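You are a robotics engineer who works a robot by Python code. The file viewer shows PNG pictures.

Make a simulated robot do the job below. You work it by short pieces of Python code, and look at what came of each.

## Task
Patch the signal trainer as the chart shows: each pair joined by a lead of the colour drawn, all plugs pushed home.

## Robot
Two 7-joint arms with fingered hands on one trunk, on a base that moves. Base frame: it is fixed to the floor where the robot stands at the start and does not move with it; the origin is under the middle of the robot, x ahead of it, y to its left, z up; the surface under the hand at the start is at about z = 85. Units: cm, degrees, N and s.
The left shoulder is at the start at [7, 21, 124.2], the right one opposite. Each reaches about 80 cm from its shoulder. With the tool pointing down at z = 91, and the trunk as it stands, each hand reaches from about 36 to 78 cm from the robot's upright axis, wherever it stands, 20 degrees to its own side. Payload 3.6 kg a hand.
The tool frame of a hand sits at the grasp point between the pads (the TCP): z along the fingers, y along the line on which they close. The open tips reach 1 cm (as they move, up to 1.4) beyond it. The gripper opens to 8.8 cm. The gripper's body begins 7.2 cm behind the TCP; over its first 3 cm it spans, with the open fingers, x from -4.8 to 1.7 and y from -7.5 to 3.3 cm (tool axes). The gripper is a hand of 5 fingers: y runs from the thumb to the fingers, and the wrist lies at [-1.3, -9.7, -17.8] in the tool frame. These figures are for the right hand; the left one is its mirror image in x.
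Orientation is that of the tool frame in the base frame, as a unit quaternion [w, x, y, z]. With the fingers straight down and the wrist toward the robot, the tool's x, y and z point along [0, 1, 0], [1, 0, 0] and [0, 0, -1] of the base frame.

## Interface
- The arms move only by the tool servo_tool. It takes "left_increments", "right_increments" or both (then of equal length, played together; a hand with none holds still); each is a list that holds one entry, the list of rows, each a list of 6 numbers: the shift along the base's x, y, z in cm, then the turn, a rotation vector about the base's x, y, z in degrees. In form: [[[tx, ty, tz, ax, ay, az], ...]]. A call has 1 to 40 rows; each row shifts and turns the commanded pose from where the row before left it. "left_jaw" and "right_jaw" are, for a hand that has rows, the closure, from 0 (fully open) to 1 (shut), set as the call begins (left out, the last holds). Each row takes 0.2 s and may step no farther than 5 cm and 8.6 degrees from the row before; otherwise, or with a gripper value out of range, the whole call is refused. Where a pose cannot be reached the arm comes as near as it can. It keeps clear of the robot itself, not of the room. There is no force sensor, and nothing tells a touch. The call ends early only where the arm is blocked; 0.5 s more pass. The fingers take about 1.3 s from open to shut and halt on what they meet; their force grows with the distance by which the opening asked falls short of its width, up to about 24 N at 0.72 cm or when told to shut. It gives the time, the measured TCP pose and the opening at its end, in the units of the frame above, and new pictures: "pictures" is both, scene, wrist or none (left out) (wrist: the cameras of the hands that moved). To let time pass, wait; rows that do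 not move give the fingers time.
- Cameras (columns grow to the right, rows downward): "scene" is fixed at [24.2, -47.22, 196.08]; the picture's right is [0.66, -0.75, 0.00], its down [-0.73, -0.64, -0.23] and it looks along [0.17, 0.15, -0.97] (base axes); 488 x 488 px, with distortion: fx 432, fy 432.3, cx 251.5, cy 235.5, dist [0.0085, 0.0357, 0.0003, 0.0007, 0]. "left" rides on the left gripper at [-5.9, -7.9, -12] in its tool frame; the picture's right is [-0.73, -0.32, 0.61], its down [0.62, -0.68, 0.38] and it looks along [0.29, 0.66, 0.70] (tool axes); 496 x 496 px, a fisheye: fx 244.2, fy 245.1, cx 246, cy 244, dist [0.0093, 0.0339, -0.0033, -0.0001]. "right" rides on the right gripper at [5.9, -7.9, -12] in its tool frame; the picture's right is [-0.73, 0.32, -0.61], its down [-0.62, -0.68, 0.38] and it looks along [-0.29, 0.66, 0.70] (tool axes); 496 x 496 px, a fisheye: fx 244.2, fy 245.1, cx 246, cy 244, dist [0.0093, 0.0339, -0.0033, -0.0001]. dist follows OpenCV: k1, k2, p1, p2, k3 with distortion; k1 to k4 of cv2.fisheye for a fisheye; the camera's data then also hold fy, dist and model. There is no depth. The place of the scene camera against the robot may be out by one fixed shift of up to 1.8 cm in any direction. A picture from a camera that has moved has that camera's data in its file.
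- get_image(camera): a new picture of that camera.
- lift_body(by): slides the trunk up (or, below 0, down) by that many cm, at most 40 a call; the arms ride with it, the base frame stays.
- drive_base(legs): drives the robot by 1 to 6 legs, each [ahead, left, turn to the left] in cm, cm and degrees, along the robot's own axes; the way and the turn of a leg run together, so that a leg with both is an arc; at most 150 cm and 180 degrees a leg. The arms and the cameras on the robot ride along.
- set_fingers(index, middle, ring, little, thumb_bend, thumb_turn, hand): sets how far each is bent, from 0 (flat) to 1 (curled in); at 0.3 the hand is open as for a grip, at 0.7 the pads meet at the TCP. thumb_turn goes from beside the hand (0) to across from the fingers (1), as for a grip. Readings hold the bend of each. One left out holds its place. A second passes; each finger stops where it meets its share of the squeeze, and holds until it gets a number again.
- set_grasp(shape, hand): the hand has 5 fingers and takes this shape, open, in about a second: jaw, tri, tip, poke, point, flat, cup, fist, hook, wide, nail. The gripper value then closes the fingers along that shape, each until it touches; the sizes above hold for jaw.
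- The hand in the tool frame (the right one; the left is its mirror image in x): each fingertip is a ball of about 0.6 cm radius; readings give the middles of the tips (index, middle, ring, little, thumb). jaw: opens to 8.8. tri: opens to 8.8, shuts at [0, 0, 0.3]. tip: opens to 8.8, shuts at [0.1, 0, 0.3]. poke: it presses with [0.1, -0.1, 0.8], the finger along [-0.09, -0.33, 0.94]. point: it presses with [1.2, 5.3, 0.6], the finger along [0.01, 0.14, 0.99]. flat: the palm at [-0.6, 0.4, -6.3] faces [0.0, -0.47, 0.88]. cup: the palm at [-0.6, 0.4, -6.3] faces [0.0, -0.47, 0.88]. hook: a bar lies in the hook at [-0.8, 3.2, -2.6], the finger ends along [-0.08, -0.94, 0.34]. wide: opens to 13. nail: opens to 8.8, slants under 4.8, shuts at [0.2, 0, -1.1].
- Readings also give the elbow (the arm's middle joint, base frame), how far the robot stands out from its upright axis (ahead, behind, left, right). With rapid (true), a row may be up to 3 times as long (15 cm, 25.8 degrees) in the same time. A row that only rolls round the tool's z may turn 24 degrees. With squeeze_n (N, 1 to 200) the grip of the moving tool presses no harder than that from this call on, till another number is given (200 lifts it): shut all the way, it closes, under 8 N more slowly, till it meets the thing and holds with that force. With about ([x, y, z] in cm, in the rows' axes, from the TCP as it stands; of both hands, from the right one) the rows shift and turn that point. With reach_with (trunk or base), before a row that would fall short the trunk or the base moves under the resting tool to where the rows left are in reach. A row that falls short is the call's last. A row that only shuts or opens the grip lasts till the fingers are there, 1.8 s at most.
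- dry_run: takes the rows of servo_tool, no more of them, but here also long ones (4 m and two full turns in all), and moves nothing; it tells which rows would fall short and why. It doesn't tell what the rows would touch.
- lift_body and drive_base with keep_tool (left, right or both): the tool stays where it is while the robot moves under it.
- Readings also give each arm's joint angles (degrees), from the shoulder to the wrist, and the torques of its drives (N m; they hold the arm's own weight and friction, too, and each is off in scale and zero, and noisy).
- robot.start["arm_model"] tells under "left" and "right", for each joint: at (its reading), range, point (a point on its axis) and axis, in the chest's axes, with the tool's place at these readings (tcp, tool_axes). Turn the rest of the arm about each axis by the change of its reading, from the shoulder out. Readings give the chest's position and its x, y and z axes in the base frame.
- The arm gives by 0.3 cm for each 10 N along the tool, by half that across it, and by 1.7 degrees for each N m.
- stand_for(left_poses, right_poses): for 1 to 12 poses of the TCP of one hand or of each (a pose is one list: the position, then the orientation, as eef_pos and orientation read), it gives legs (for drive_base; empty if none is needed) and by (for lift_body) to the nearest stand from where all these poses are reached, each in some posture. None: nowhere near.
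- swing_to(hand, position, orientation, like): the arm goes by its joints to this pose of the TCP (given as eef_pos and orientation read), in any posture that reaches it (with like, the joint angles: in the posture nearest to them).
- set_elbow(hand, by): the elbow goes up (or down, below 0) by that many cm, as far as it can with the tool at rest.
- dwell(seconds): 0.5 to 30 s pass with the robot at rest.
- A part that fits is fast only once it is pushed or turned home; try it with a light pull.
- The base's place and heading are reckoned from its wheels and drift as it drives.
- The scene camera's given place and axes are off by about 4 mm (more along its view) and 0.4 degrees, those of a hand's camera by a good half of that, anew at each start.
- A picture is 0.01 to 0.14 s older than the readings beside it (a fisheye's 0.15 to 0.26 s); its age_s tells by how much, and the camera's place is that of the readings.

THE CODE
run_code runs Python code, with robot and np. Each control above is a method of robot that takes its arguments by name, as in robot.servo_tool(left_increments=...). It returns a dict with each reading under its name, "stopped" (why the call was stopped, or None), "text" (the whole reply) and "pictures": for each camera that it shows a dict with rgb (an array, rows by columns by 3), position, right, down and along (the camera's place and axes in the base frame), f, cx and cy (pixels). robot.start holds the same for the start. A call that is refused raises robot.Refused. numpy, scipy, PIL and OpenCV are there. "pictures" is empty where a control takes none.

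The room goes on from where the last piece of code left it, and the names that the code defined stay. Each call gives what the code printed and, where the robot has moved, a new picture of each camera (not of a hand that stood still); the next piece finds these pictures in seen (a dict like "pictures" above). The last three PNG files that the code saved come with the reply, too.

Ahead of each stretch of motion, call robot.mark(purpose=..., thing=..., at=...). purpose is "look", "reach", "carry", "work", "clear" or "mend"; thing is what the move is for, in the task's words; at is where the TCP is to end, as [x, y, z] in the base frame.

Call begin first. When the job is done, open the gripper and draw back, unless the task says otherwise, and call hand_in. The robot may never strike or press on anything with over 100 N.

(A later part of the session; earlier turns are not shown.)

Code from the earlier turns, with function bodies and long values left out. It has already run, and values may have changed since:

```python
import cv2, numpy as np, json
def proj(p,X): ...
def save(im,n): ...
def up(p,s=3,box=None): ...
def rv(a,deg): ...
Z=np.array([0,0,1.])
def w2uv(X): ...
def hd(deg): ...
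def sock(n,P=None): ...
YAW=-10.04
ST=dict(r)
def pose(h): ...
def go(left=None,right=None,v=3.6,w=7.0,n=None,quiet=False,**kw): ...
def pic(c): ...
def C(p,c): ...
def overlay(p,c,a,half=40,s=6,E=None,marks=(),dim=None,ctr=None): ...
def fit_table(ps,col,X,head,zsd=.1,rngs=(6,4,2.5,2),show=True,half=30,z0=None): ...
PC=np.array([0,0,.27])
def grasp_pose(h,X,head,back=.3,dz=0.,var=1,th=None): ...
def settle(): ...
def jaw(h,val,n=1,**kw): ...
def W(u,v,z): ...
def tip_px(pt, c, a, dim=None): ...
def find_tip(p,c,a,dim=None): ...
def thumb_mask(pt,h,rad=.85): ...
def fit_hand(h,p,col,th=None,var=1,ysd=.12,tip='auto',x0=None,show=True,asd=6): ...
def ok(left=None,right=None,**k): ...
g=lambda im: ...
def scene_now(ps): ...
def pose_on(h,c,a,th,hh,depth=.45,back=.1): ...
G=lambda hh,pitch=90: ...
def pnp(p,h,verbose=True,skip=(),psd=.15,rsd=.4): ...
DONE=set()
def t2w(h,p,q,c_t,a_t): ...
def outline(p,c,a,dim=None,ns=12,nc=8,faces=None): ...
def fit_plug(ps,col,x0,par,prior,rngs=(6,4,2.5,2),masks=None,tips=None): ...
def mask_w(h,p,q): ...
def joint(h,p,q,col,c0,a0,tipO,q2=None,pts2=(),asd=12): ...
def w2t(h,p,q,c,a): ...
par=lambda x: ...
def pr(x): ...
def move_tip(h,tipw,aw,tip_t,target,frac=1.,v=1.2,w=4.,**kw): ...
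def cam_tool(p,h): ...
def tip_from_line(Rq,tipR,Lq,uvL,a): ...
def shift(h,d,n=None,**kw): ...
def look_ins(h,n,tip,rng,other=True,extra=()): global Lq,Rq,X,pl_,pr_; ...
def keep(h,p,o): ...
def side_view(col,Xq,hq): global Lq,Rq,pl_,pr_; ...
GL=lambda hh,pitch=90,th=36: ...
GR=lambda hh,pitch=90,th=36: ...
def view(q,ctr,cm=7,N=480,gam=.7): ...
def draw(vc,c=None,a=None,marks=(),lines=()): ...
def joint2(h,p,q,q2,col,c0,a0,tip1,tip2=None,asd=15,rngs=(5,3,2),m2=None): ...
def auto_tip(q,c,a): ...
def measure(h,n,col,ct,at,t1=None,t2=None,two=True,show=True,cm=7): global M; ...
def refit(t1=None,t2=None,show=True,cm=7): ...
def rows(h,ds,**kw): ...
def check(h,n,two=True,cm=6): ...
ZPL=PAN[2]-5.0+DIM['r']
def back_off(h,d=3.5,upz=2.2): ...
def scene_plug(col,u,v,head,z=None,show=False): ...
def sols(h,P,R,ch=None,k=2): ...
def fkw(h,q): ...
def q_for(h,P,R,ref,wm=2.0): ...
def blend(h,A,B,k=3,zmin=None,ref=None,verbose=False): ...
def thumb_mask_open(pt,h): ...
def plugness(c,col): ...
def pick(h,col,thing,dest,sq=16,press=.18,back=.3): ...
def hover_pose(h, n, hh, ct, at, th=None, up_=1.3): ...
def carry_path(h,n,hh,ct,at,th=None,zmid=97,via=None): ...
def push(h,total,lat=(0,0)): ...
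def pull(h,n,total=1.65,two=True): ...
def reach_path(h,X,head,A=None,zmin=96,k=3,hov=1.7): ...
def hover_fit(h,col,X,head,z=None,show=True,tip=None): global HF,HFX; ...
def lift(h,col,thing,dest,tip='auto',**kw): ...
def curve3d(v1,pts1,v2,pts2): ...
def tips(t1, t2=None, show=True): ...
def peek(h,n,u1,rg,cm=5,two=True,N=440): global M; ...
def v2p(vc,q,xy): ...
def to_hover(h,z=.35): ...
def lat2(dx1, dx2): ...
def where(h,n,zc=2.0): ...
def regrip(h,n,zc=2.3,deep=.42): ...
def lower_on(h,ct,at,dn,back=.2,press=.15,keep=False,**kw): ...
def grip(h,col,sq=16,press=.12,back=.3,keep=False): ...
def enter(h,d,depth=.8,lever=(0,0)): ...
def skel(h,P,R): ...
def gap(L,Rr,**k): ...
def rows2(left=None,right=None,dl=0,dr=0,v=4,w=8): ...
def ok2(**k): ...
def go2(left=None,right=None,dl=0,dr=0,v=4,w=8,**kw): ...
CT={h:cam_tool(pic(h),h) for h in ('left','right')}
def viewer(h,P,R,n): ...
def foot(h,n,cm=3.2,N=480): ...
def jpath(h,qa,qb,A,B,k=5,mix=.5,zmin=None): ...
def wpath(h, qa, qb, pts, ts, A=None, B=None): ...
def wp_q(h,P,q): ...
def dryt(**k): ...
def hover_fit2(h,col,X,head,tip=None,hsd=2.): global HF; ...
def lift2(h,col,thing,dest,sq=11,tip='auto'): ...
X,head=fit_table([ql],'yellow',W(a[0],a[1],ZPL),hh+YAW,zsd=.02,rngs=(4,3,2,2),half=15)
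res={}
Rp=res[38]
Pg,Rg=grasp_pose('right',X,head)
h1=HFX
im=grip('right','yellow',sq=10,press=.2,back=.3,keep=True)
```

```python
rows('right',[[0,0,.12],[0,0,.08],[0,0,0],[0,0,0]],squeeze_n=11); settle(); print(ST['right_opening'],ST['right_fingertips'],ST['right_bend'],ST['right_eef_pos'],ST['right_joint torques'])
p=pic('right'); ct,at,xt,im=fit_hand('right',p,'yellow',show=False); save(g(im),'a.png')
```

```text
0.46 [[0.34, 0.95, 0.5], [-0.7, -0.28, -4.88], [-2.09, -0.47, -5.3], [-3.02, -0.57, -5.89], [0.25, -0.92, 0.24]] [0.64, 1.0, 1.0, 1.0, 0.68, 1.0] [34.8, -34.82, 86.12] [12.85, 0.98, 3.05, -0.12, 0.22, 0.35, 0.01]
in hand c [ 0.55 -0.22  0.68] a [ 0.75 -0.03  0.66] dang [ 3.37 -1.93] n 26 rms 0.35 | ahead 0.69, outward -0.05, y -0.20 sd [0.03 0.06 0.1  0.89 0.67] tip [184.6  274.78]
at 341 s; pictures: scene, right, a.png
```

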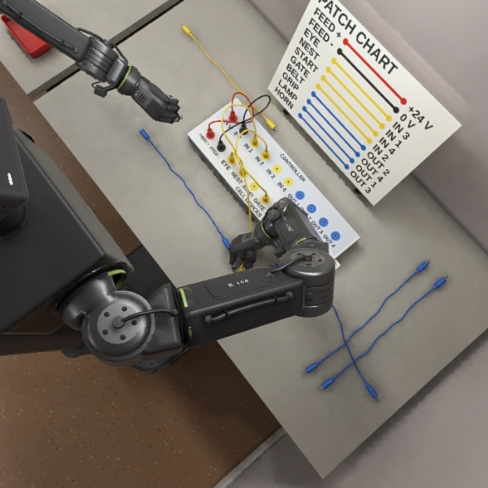

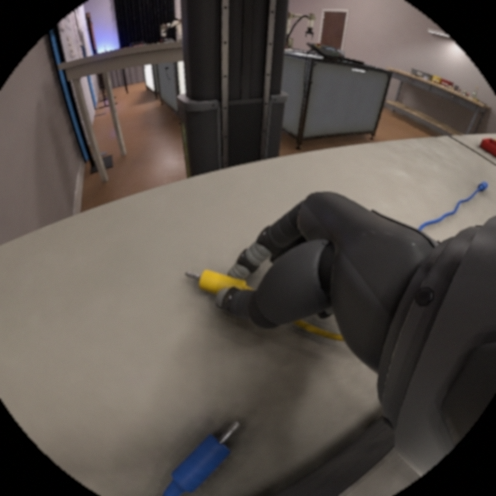

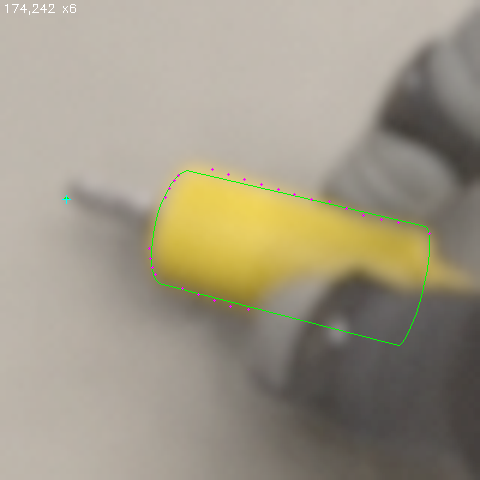

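```python
robot.mark(purpose='mend',thing='shallow pinch on the yellow plug',at=ST['right_eef_pos'])
jaw('right',.74); settle()
hover_fit('right','yellow',X,head,show=False); h1=HFX; print(ST['right_fingertips'],ST['right_joint torques'])
save(h1,'a.png')
```

```text
right open 2.55 tips [0.04, 1.66, 0.26] [0.11, -1.71, 0.18] bend [0.6, 0.94, 0.95, 0.97, 0.6, 1.0] None
plug [ 40.01 -29.13  85.66] head -140.6 tool [ 0.52 -0.44  0.81] n 27 rms 0.45 tip [184.85 273.93]
[[0.04, 1.66, 0.26], [-0.74, -0.32, -4.03], [-2.12, -0.62, -4.64], [-3.12, -0.64, -5.33], [0.11, -1.71, 0.18]] [12.4, 0.25, 3.3, -0.32, 0.38, 0.48, -0.04]
at 342 s; pictures: scene, right, a.png
```

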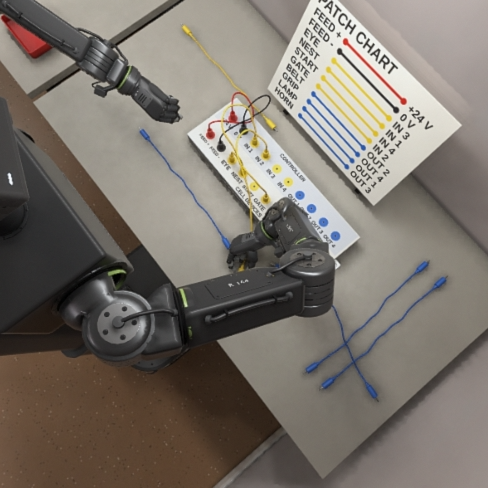

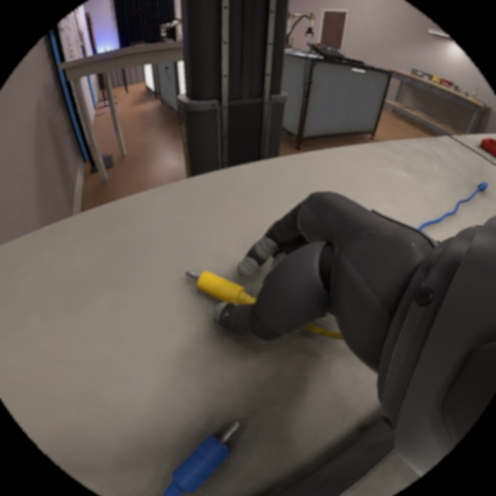

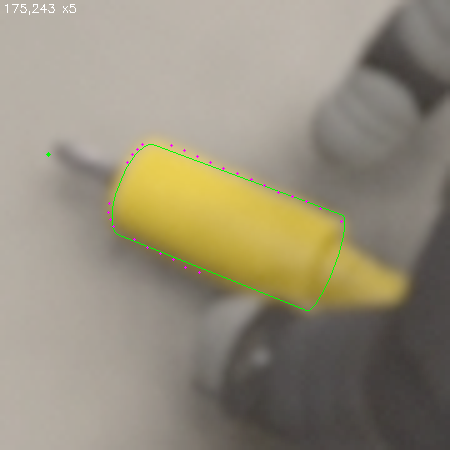

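```python
def grip2(h,sq=10,press=.28,back=.3,roll=2.0,yaw=0.):
    ct,at,dn=HF; P,R=pose(h); t0=np.array(ST[h+'_joint torques']); a=R@at; y=R[:,1]
    ax=np.cross(y,Z); ax/=np.linalg.norm(ax); R2=rv(Z,yaw or 1e-6)@rv(ax,roll or 1e-6)@R   # lifts the finger side, lowers the thumb
    Xw=P+R@ct-back*a; P2=Xw-R2@PC-press*Z; d=P2-P; assert np.linalg.norm(d)<3.5
    go(**{h:[(P+d*[.85,.85,.35],R2),(P2,R2)] if np.linalg.norm(d[:2])>.3 and d[2]<-1.2 else [(P2,R2)]},v=.8); settle()
    print('dtq',np.array(ST[h+'_joint torques'])-t0,'z',ST[h+'_eef_pos'][2],'y dip',R2[2,1])
    p=pic(h); u0=(165,240,275,330) if h=='right' else (217,240,327,330); i1=g(up(p,4,u0))
    jaw(h,1.0,n=3,squeeze_n=sq); settle(); p=pic(h); print('open',ST[h+'_opening'],'dtq',np.array(ST[h+'_joint torques'])-t0)
    return np.hstack([i1,g(up(p,4,u0))])
im=grip2('right',press=.3,back=.3,roll=2.5); save(im,'a.png')
```

```text
right rows 1 err [0.15 0.27 0.14] 0.33 open 2.46 q [73.8, 26.4, -133.4, 77.1, -46.1, 72.5, 87.3]
dtq [-2.72  1.57 -2.78 -0.25 -0.95 -0.66 -0.12] z 85.85 y dip 0.043207441705044154
right open 1.14 tips [0.03, 0.86, 0.32] [0.27, -1.18, 0.21] bend [0.67, 0.94, 0.96, 0.97, 0.64, 1.0] None
open 1.14 dtq [-3.56  0.4  -1.66  0.13 -0.36 -0.71 -0.16]
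at 344 s; pictures: scene, right, a.png
```

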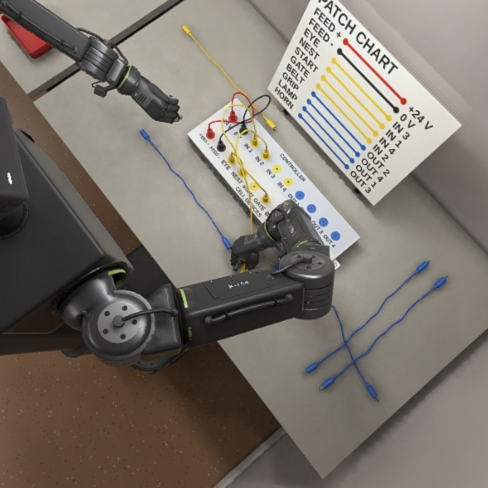

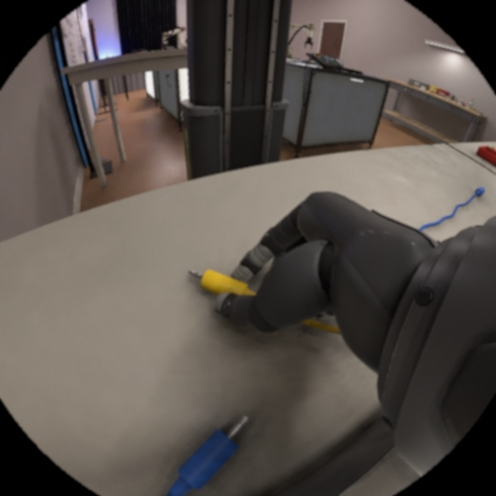

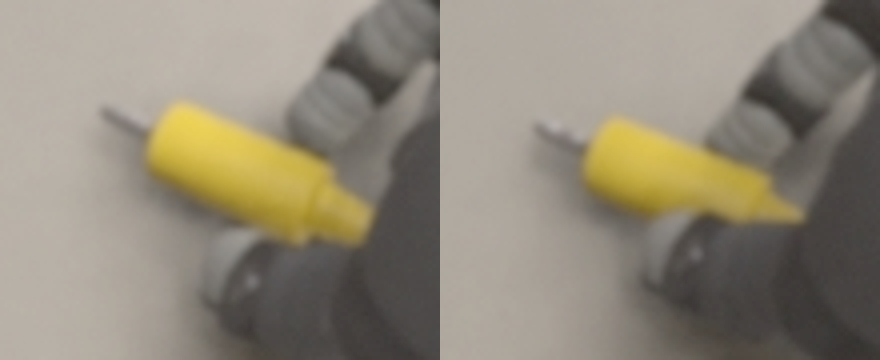

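```python
ct,at=lift2('right','yellow','free plug of the yellow lead to IN3','IN3')
B=hover_pose('right','IN3',64,ct,at,39,1.2); print(w2uv(B[0]),sols('right',*B)); viewer('right',*B,'IN3')
def pose_cam(h,R,cam): return cam-R@CT[h]['position'],R
for hh,pt in ((60,30),(50,45),(40,50),(70,20),(30,60)):
    P,R=pose_cam('left',GL(hh,pt,38),W(38,-5.5,104)); print(hh,pt,w2uv(P),end=' '); viewer('left',P,R,'IN3')
```

```text
open 1.23 [0.06, 1.0, 0.29] [0.08, -1.17, 0.27]
in hand c [ 0.28 -0.18  0.81] a [ 0.77 -0.03  0.64] dang [ 1.69 -1.47] n 25 rms 0.34 | ahead 0.56, outward 0.23, y -0.16 sd [0.03 0.07 0.11 0.91 0.67] tip [187.17 276.04]
[ 63.1  -14.19  94.81] [[57, 30, -78, 62, 131, -69, -163, 9], [79, 26, -124, 62, -6, 59, -4, 22]]
right px [185. 275.] dist 18 az 95 el 27 cam [ 64.8  -29.54  98.13] [[57, 30, -78, 62, 131, -69, -163, 9], [79, 26, -124, 62, -6, 59, -4, 22]]
60 30 [46.91 -5.74 91.11] left px [191. 168.] dist 30 az -18 el 27 cam [ 38.   -5.5 104. ] [[41, 42, -86, 122, 15, -58, 63, 22], [19, 37, -62, 122, -164, 63, -137, 0]]
50 45 [48.79 -4.84 92.65] left px [199. 189.] dist 30 az -18 el 27 cam [ 38.   -5.5 104. ] [[76, 33, -121, 124, 14, -60, 79, 20], [66, 36, -111, 124, -165, 62, -111, -1]]
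40 50 [49.47 -6.1  93.34] left px [195. 221.] dist 30 az -18 el 27 cam [ 38.   -5.5 104. ] [[77, 31, -121, 123, 15, -58, 68, 21], [57, 37, -99, 123, -164, 63, -131, 0]]
70 20 [46.03 -6.35 90.57] left px [204. 152.] dist 30 az -18 el 27 cam [ 38.   -5.5 104. ] [[16, 39, -61, 122, 13, -57, 57, 22], [0, 28, -42, 122, -165, 62, -143, -1]]
30 60 [50.69 -7.22 94.96] left px [215. 250.] dist 30 az -18 el 27 cam [ 38.   -5.5 104. ] [[78, 28, -120, 123, 13, -61, 58, 20], [69, 32, -111, 123, -167, 63, -132, -3]]
at 346 s; pictures: scene, right, a.png
```

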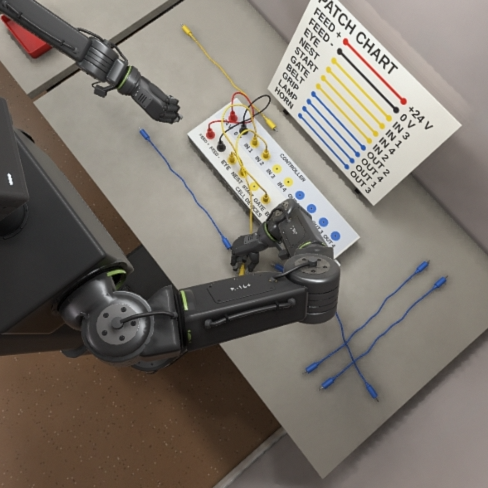

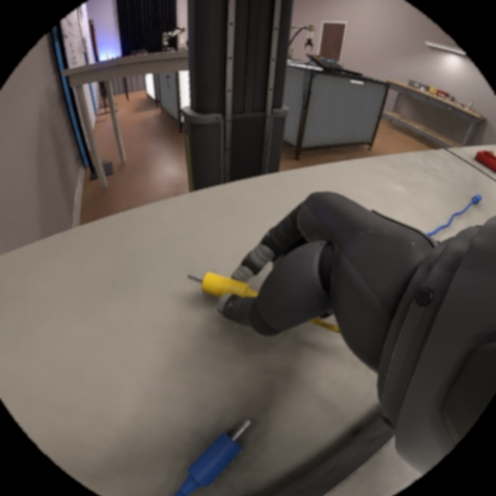

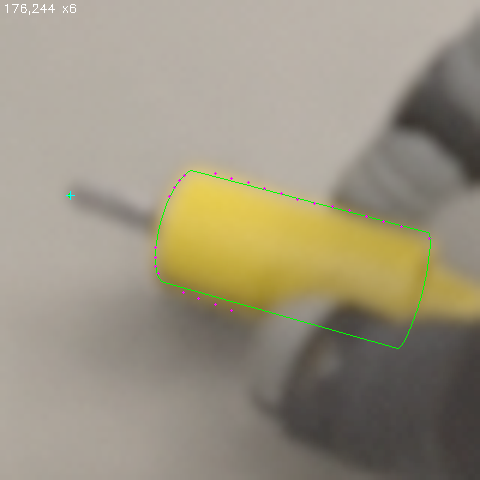

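```python
Rp=[(W(41,-28,91),GR(44,10,38)),(W(45,-25.5,99),GR(48,40,38)),(W(52,-23,105),GR(54,70,39)),(W(60,-20.5,104),GR(60,88,39)),(W(62.5,-15.6,98),GR(64,90,39)),B]
for P,R in Rp: print(sols('right',P,R))
Lv=pose_cam('left',GL(55,35,38),W(37,-5,105)); viewer('left',*Lv,'IN3'); print(w2uv(Lv[0]))
ql_=np.array(ST['left_joint angles']); qb=q_for('left',*Lv,np.array([60,38,-105,123,15,-58,70]),wm=.3); print(ql_,np.round(qb))
Lp=[wp_q('left',W(48,5,99.5),ql_+(qb-ql_)*.4),wp_q('left',W(46.3,-1,96),ql_+(qb-ql_)*.75),Lv]
ok2(left=Lp,right=Rp,dl=8,v=3,w=6.5)
```

```text
[[83, 36, -130, 94, 126, -67, -88, 14], [83, 36, -130, 94, -54, 67, 92, 14]]
[[92, 53, -122, 113, 122, -58, -99, 23], [92, 53, -122, 113, -58, 58, 81, 23]]
[[86, 60, -105, 110, 130, -56, -126, 25], [86, 60, -105, 110, -50, 56, 54, 25]]
[[68, 50, -86, 87, 137, -63, -152, 18], [88, 48, -116, 87, -21, 56, 14, 25]]
[[58, 35, -77, 70, 130, -69, -159, 12], [84, 31, -125, 70, -7, 58, -1, 22]]
[[57, 30, -78, 62, 131, -69, -163, 9], [79, 26, -124, 62, -6, 59, -4, 22]]
left px [191. 181.] dist 32 az -18 el 28 cam [ 37.  -5. 105.] [[42, 42, -86, 126, 16, -62, 57, 18], [30, 41, -73, 126, -164, 65, -133, 0]]
[46.49 -5.11 92.53]
[ 105.5   73.5 -145.3  129.2   47.2   -4.3  -35.5] [  59.   41. -105.  126.   15.  -59.   72.]
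rows 22 gap [36, 35, 35, 34, 33, 33, 32, 32, 31, 31, 30, 28, 27, 26, 24, 24, 22, 20, 18, 17, 16, 16, 16]
every row is in reach
at 346 s; pictures: scene
```

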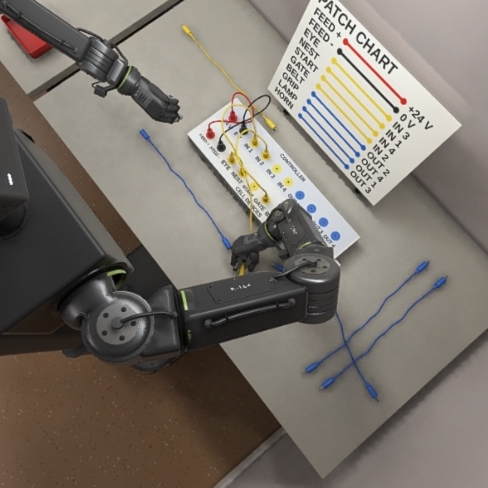

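```python
go2(left=Lp,right=Rp[:4],dl=4,v=3,w=6.5)
pl=pic('left'); ql,_=pnp(pl,'left',psd=.4,verbose=False)
save(g(view(ql,W(58,-12,100),30,800)['rgb']),'b.png')
p=pic('right'); ct,at,xt,im=fit_hand('right',p,'yellow',show=False); save(g(im),'a.png')
```

```text
left rows 18 err [ 0.   -0.11  0.16] 0.46 open 2.53 q [50.7, 43.1, -94.9, 127.0, 16.5, -60.5, 63.6]
right rows 18 err [-0.13 -0.16 -0.12] 0.4 open 1.34 q [76.0, 50.3, -96.7, 88.6, -35.9, 59.8, 25.1]
in hand c [ 0.31 -0.15  0.7 ] a [0.84 0.04 0.53] dang [-5.66  2.3 ] n 22 rms 0.36 | ahead 0.49, outward 0.20, y -0.17 sd [0.03 0.06 0.09 0.96 0.66] tip [188.23 269.76]
at 350 s; pictures: scene, right, left, b.png, a.png
```

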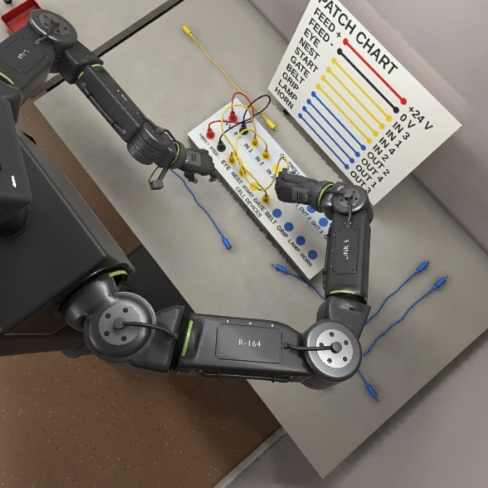

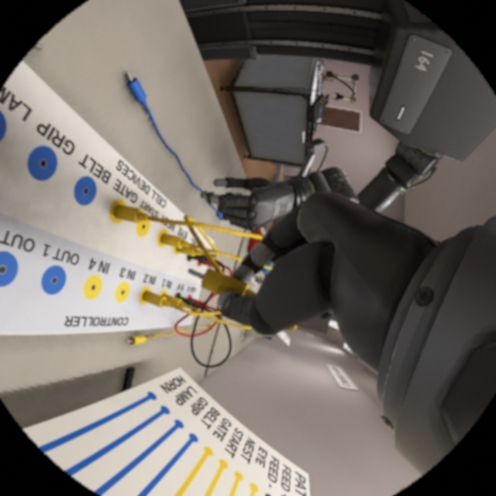

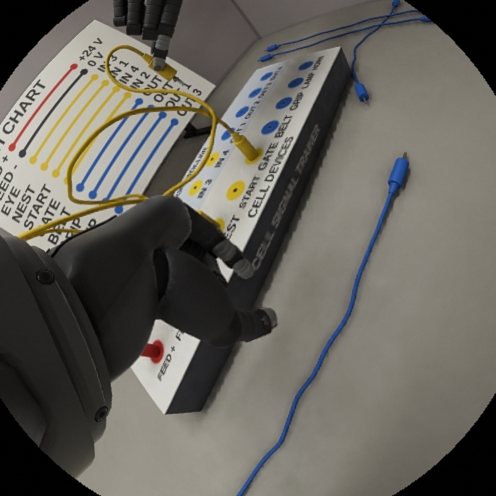

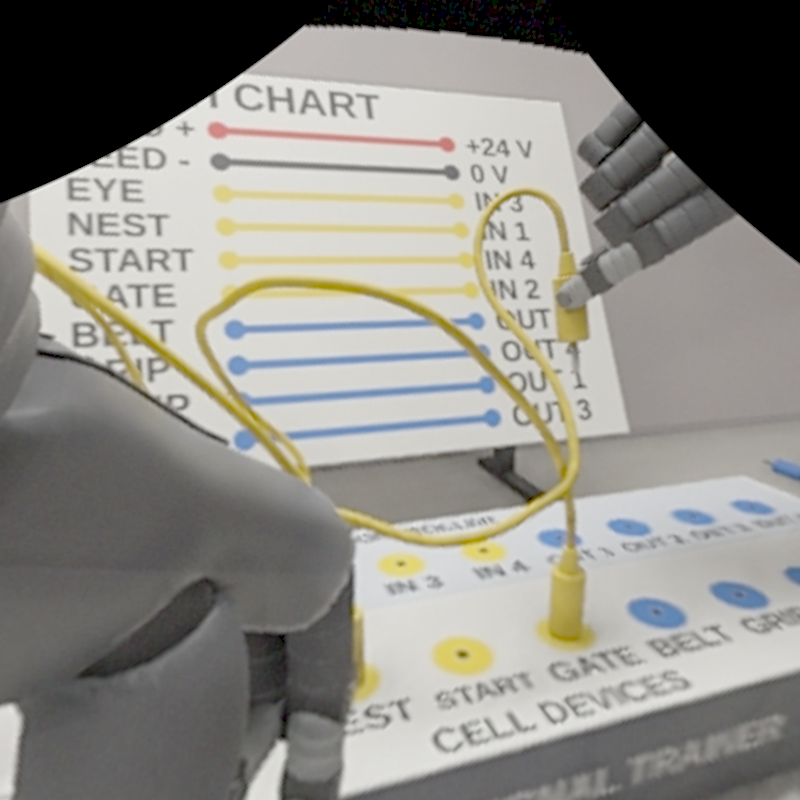

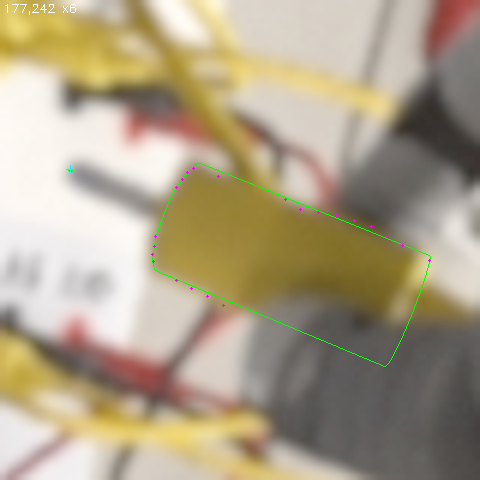

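```python
B=hover_pose('right','IN3',63,ct,at,36,1.1)
Rp=[(W(62.6,-16.3,99),GR(63,90,37)),B]
print(dryt(right=Rp,v=2.2,w=6)); go2(right=Rp,v=2.2,w=6)
ct,at=measure('right','IN3','yellow',ct,at)
```

```text
OK 8
right rows 8 err [0.02 0.35 0.09] 0.6 open 1.24 q [63.9, 30.3, -93.1, 62.2, -33.6, 62.7, 8.9]
IN3 tip-socket [-0.27 -0.02  1.15] axis [-0.06 -0.15 -0.99] tilt 9 | tool [ 0.35 -0.38  0.52] [ 0.89 -0.02  0.45] n 29 rms 0.51 socks 5 10 open 1.24 tq [14.16, 1.14, 4.77, 0.91, 0.55, 0.15, 0.04] t 352.3
at 352 s; pictures: scene, right, a.png
```

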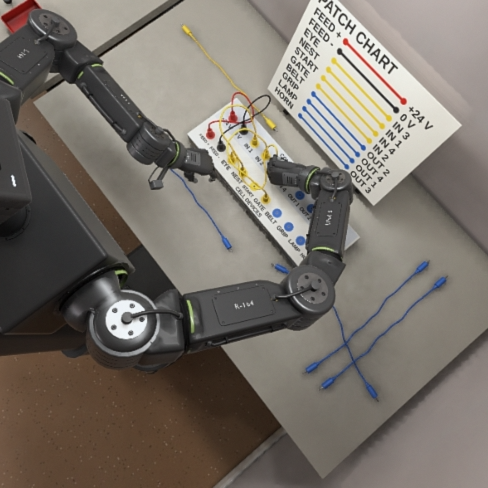

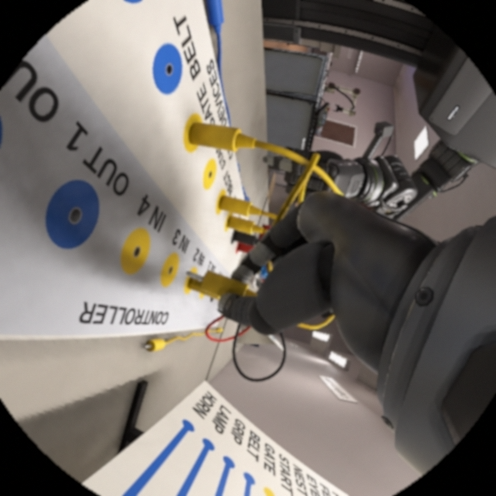

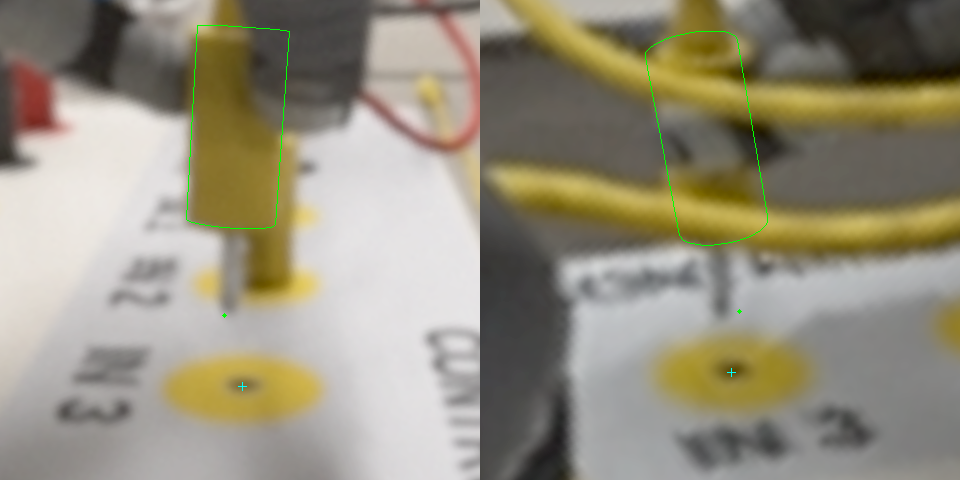

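```python
tips((230,313),(722,319))
robot.mark(purpose='work',thing='yellow plug into IN3',at=[float(x) for x in sock('IN3')+[0,0,1.5]])
to_hover('right',.3); peek('right','IN3',M['t1'],M['rg'])
```

```text
tip-socket [-0.2   0.22  1.08] range 16.52 [185.94 272.39]
IN3 tip-socket [-0.04  0.1   0.51] socks 5 10 open 1.25 tq [13.82, 0.51, 4.9, 0.47, 0.57, 0.16, -0.02] t 353.3
at 353 s; pictures: scene, right, a.png
```

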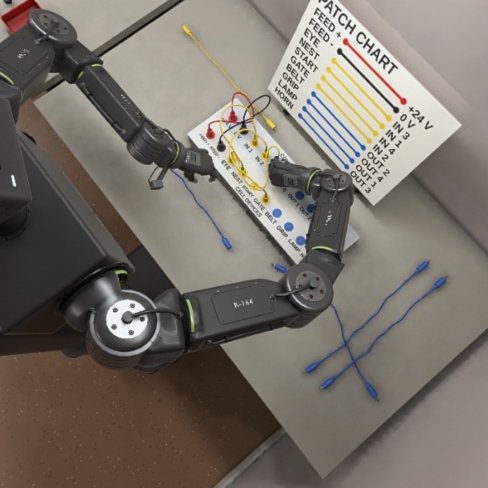

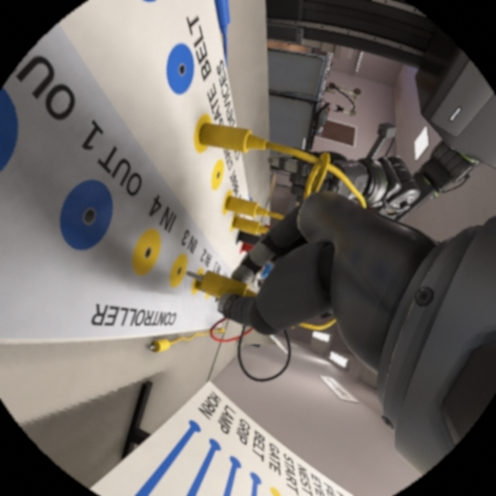

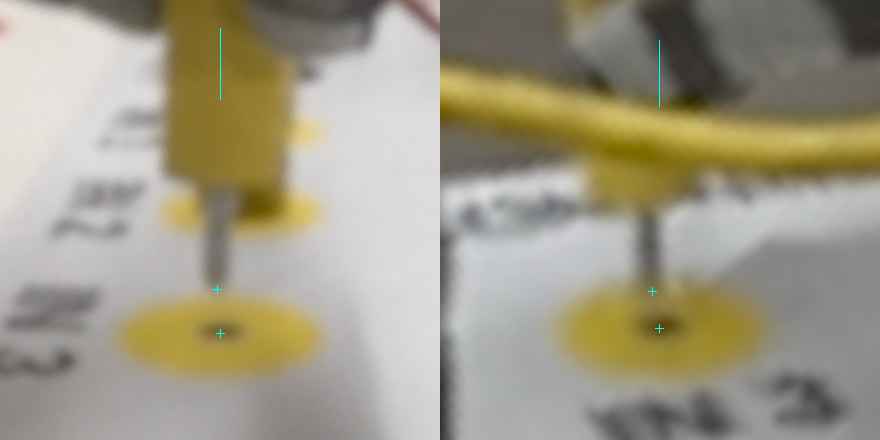

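```python
t0=np.array(ST['right_joint torques'])
enter('right',np.r_[lat2(-3,-9),-.5],depth=.85,lever=(-.05,-.2))
im=check('right','IN3'); print(np.array(ST['right_joint torques'])-t0); save(im,'a.png')
```

```text
corr uv [ 0.04 -0.12]
IN3 open 1.11 tq [12.05, 1.55, 2.94, -1.16, -0.21, -0.32, 0.07] z 92.71 t 354.8
[-1.77  1.04 -1.96 -1.63 -0.78 -0.48  0.09]
at 355 s; pictures: scene, right, a.png
```

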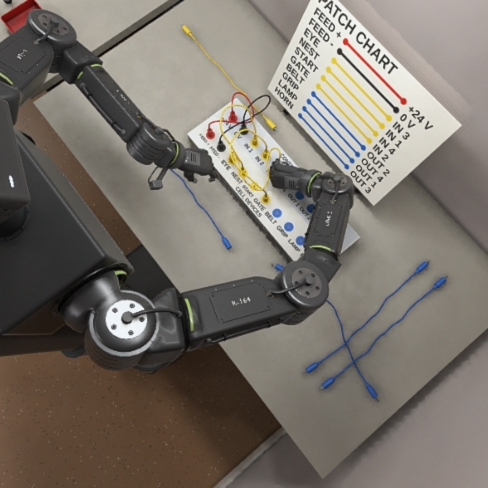

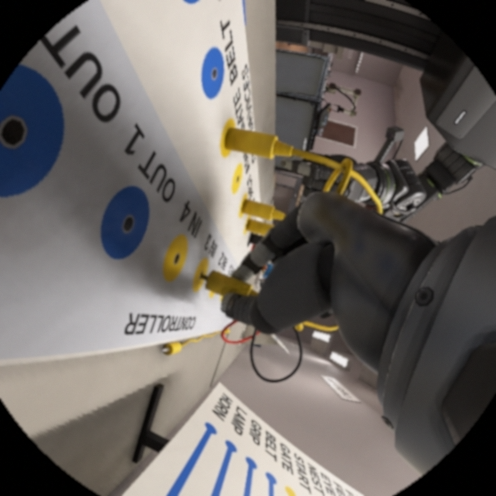

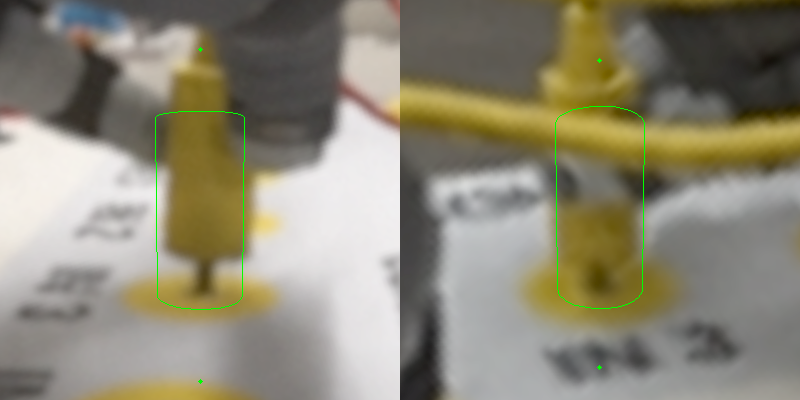

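```python
push('right',1.95,lat=(-.12,-.12))
im=check('right','IN3'); print(np.array(ST['right_joint torques'])-t0,w2uv(pic('right')['position'])); save(np.vstack([im,foot('right','IN3',N=400)]),'a.png')
```

```text
IN3 open 0.83 tq [4.27, 3.42, -2.82, -2.89, -2.51, -1.29, 0.34] z 91.43 t 356.1
[-9.55  2.91 -7.72 -3.36 -3.08 -1.45  0.36] [ 64.83 -29.82  93.58]
at 356 s; pictures: scene, right, a.png
```

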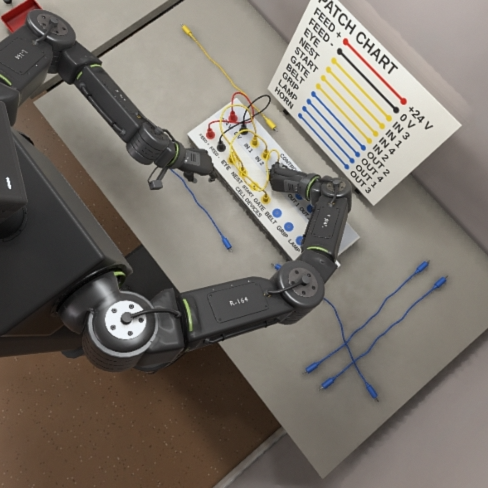

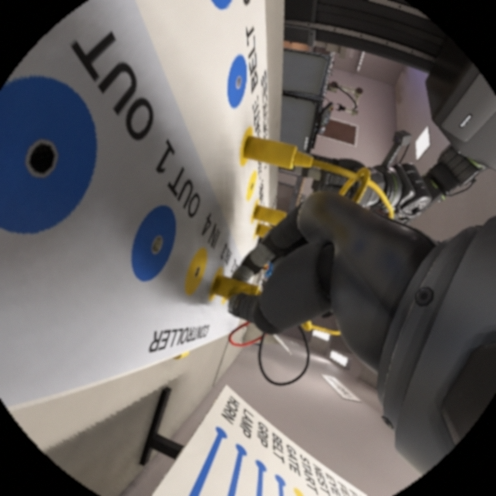

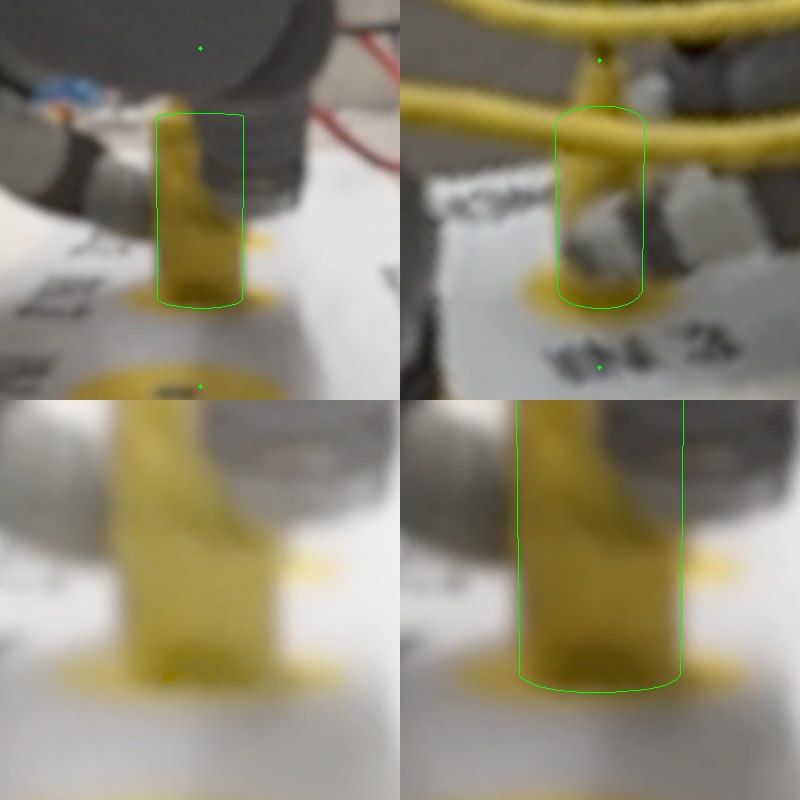

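```python
im=pull('right','IN3',1.7); print(np.array(ST['right_joint torques'])-t0); save(np.vstack([im,foot('right','IN3',N=400)]),'a.png')
pl=pic('left'); ql,_=pnp(pl,'left',psd=.4,verbose=False)
save(g(view(ql,W(58,-12,98),24,800)['rgb']),'b.png')
```

```text
IN3 open 0.87 tq [16.74, 0.92, 6.59, 0.46, 1.25, 0.4, -0.15] z 92.09 t 357.3
[ 2.92  0.41  1.69 -0.01  0.68  0.24 -0.13]
at 357 s; pictures: scene, right, a.png, b.png
```

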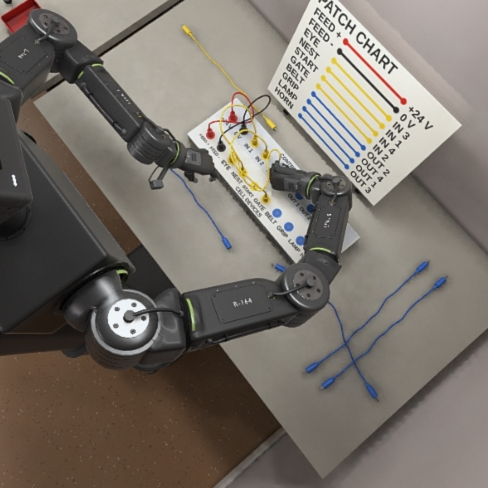

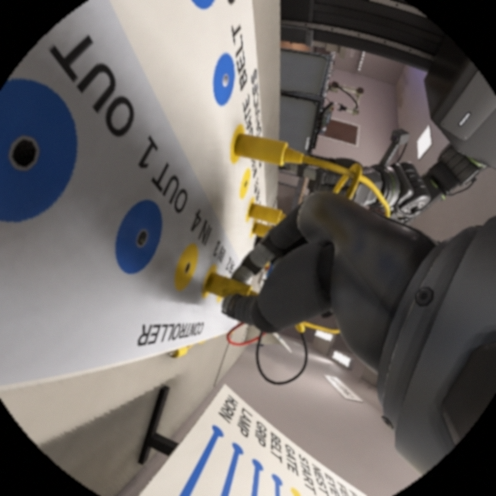

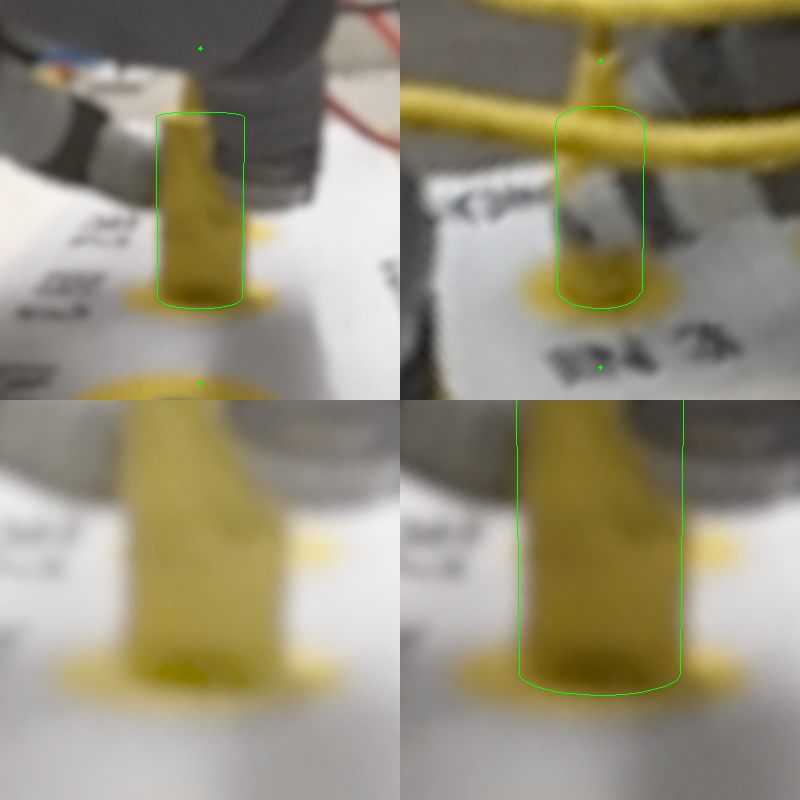

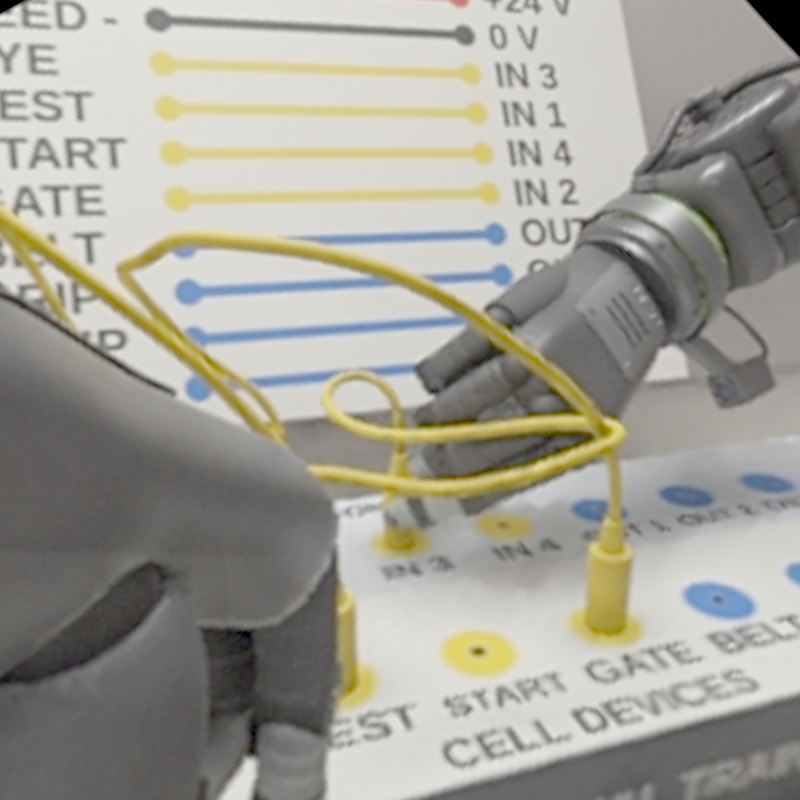

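```python
DONE.add('IN3')
X1,h1=scene_plug('yellow',71.4,36.9,90); X1r,h1r=scene_plug('yellow',71.4,-1,-90)
for th in (10,25,38):
    print(th,[sols('left',*grasp_pose('left',W(u,v,z),hh+YAW,var=2,th=th)) for u,v,z,hh in ((71.4,36.9,ZPL,90),(52,40,88,115),(31,40,ZPL,138))])
for u,v,hh in ((61.3,15,-40),(58,18,-45),(58,18,-60)): print(u,v,hh,sols('left',*grasp_pose('left',W(u,v,ZPL),hh+YAW)))
Sc=scene_now(pic('scene')); 
G_=np.array([[W(u,v,85.1) for v in np.arange(70,0,-.125)] for u in np.arange(90,15,-.125)]); uv=proj(Sc,G_).astype(np.float32); im=np.ascontiguousarray(cv2.remap(Sc['rgb'],uv[...,0],uv[...,1],cv2.INTER_CUBIC))
for u in range(20,90,10):
    for v in range(10,70,10): cv2.drawMarker(im,(int((70-v)*8),int((90-u)*8)),(255,0,255),cv2.MARKER_CROSS,5,1); cv2.putText(im,f'{u},{v}',(int((70-v)*8)+3,int((90-u)*8)-3),0,.3,(255,0,255),1)
save(im,'a.png')
```

```text
plug uvz [71.54 37.   85.76] head(table) 91.0 n 34 rms 0.18 sd [0.03 0.05 0.02 2.01]
plug uvz [71.92 -1.33 85.76] head(table) -88.5 n 34 rms 0.21 sd [0.03 0.04 0.02 2.1 ]
10 [[[44, 45, -58, 50, 52, -32, 8, 48], [72, 3, 121, 50, 133, 36, 85, 26]], [[62, 79, -108, 101, 18, -45, 90, 36], [-1, 73, -33, 101, -160, 50, -110, 4]], [[-41, 9, 34, 121, 2, -59, 29, 22], [0, -22, 73, 121, -176, 62, 148, -12]]]
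25 [[[56, 46, -87, 56, 29, -35, 42, 46], [74, 42, -127, 56, -145, 27, -114, 19]], [[69, 72, -117, 101, 19, -62, 87, 19], [18, -15, 54, 101, 157, 55, 141, 7]], [[-26, -6, 38, 120, -19, -63, 10, 17], [-31, 1, 33, 120, 161, 66, -161, 3]]]
38 [[[27, 18, -2, 56, -19, -43, -4, 38], [35, -3, 42, 56, 145, 32, 141, 19]], [[2, 1, 26, 98, -34, -61, -7, 20], [10, -12, 40, 98, 142, 52, 158, 11]], [[-22, -9, 34, 116, -38, -64, 10, 14], [-27, -2, 28, 116, 144, 69, -163, 9]]]
61.3 15 -40 [[-8, 14, -6, 101, -9, -44, 81, 37], [13, 47, -51, 101, 167, 52, -47, -3]]
58 18 -45 [[-14, 19, -2, 104, 4, -39, 71, 40], [62, 58, -121, 104, 162, 53, -5, 2]]
58 18 -60 [[-13, 26, -1, 100, 30, -35, 46, 44], [-11, 11, 11, 100, -146, 44, -155, 17]]
at 357 s; pictures: a.png
```

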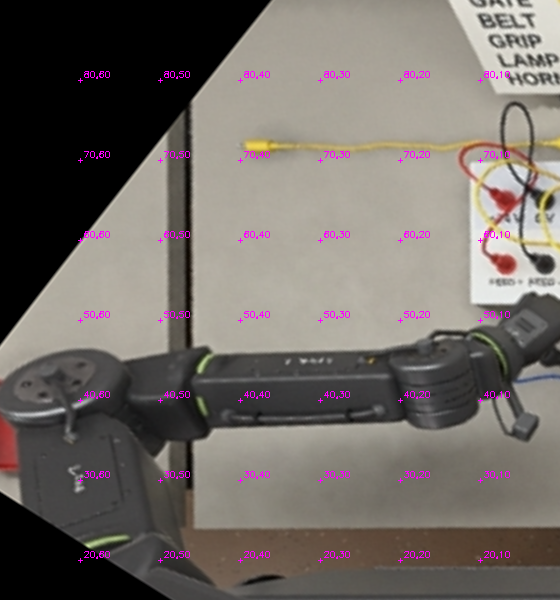

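```python
Pg,Rg=grasp_pose('left',X1,h1,back=.1,var=2,th=10)
q0=np.array(ST['left_joint angles']); Bq=(Pg+7*Z+W(-2,-2,0),Rg); qb=q_for('left',*Bq,np.array([50,46,-70,60,45,-35,20]),wm=.3); print(q0,np.round(qb))
Lp=[wp_q('left',W(47,3,97),q0+(qb-q0)*.15),wp_q('left',W(53,18,99),q0+(qb-q0)*.45),wp_q('left',W(63,30,97),q0+(qb-q0)*.78),Bq,(Pg+2.2*Z,Rg)]
for P,R in Lp: print(w2uv(P),w2uv(R[:,2]),w2uv(R[:,1]))
Rv=pose_cam('right',GR(8,90,38),W(47,-37,99.5)); viewer('right',*Rv,'START'); print(w2uv(Rv[0]))
Rp=[back_off('right',3.5,2.5),(W(60.5,-23,97),GR(42,90,38)),Rv]
ok2(left=Lp,right=Rp)
```

```text
[ 50.8  43.2 -94.9 127.1  16.5 -60.5  63.5] [ 51.  59. -70.  74.  48. -40.  28.]
[47.  3. 97.] [ 0.01 -0.01 -1.  ] [ 0.84 -0.55  0.02]
[53. 18. 99.] [ 0.06  0.16 -0.99] [ 0.93 -0.37 -0.  ]
[63. 30. 97.] [ 0.03  0.22 -0.98] [ 0.99 -0.15 -0.  ]
[69.54 34.86 93.02] [-0.    0.17 -0.98] [1.   0.02 0.  ]
[71.54 36.86 88.22] [-0.    0.17 -0.98] [1.   0.02 0.  ]
right px [233. 161.] dist 26 az 69 el 21 cam [ 47.  -37.   99.5] [[72, 65, -114, 112, -68, -6, 70, 32], [72, 65, -114, 112, 112, 6, -110, 32]]
[ 58.83 -27.    96.41]
rows 16 gap [16, 18, 21, 26, 30, 34, 38, 41, 43, 45, 46, 48, 50, 51, 53, 54, 55]
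every row is in reach
at 357 s; pictures: scene
```

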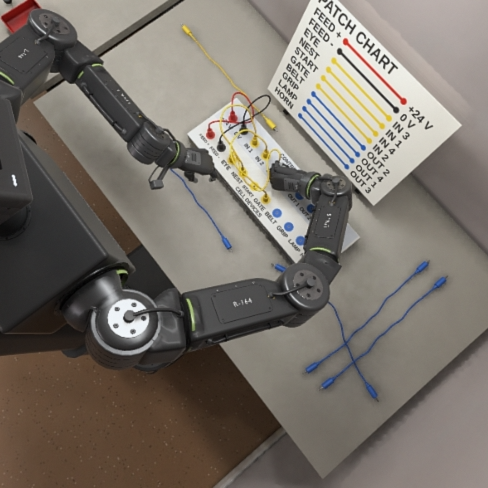

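```python
robot.mark(purpose='clear',thing='yellow plug in IN3',at=[float(x) for x in Rv[0]])
jaw('right',.71)
robot.mark(purpose='reach',thing='yellow lead behind the trainer',at=[float(x) for x in Pg])
go2(left=Lp,right=Rp,v=4,w=7.5,left_jaw=.68)
p=pic('left'); q=C(p,'left'); save(g(overlay(q,X1,hd(h1),45,6)),'a.png')
```

```text
right open 2.35 tips [0.01, 1.92, 0.34] [0.08, -1.97, 0.16] bend [0.57, 0.93, 0.96, 0.96, 0.58, 1.0] None
left rows 16 err [0.16 0.22 0.03] 0.71 open 2.63 q [61.1, 50.5, -93.0, 54.0, 61.1, -24.2, 24.4]
right rows 16 err [-0.01  0.01  0.01] 0.74 open 2.36 q [59.0, 66.7, -99.7, 112.3, -34.0, -2.0, 31.5]
at 364 s; pictures: scene, right, left, a.png
```

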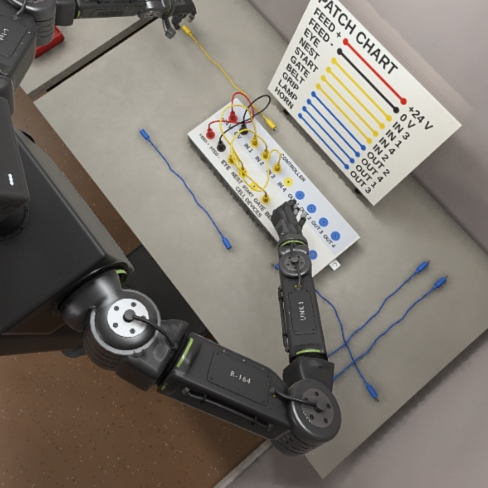

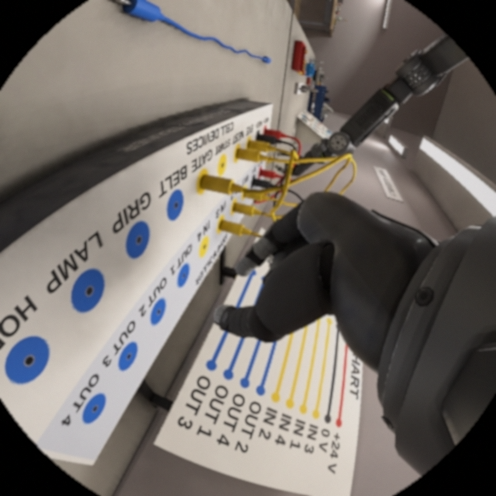

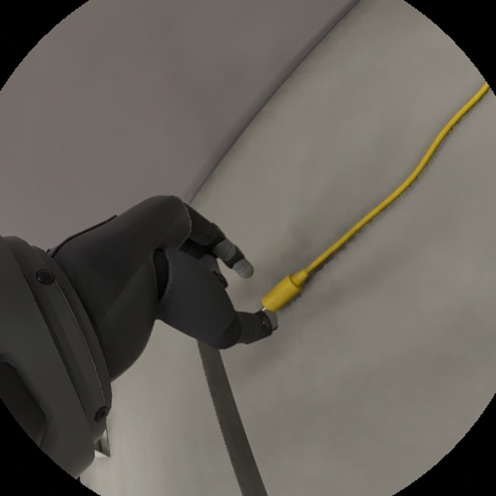

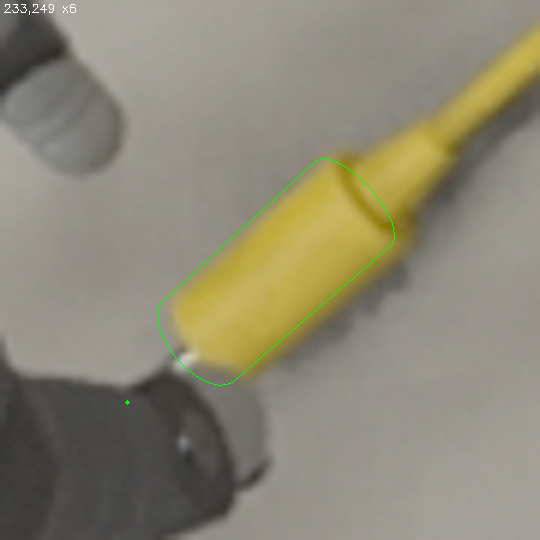

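```python
c,hh=fit_table([q],'yellow',X1,h1,zsd=.08,show=False); ct_,at_=w2t('left',p,q,c,hd(hh)); HF=(ct_,at_,w2t('left',p,q,c,-Z)[1]); print(HF)
im=grip2('left',press=.28,back=.1,roll=1.5); save(im,'a.png')
```

```text
plug uvz [71.35 36.65 85.9 ] head(table) 89.6 n 34 rms 0.45 sd [0.04 0.04 0.06 0.71]
(array([-0.82, -0.15,  2.21]), array([0.98, 0.03, 0.18]), array([-0.18, -0.01,  0.98]))
left rows 5 err [-0.07 -0.17  0.26] 0.67 open 2.64 q [58.0, 48.4, -92.2, 51.7, 56.7, -21.1, 28.6]
dtq [-1.49 -0.32 -1.07 -0.01  0.12 -0.19  0.07] z 86.17 y dip 0.03632768293166641
left open 0.37 tips [-0.09, 0.64, 0.45] [-0.06, -1.42, 0.31] bend [0.68, 1.0, 1.0, 1.0, 0.64, 1.0] None
open 0.37 dtq [-1.57 -1.94 -1.63  0.75  0.25  0.    0.12]
at 368 s; pictures: scene, left, a.png
```

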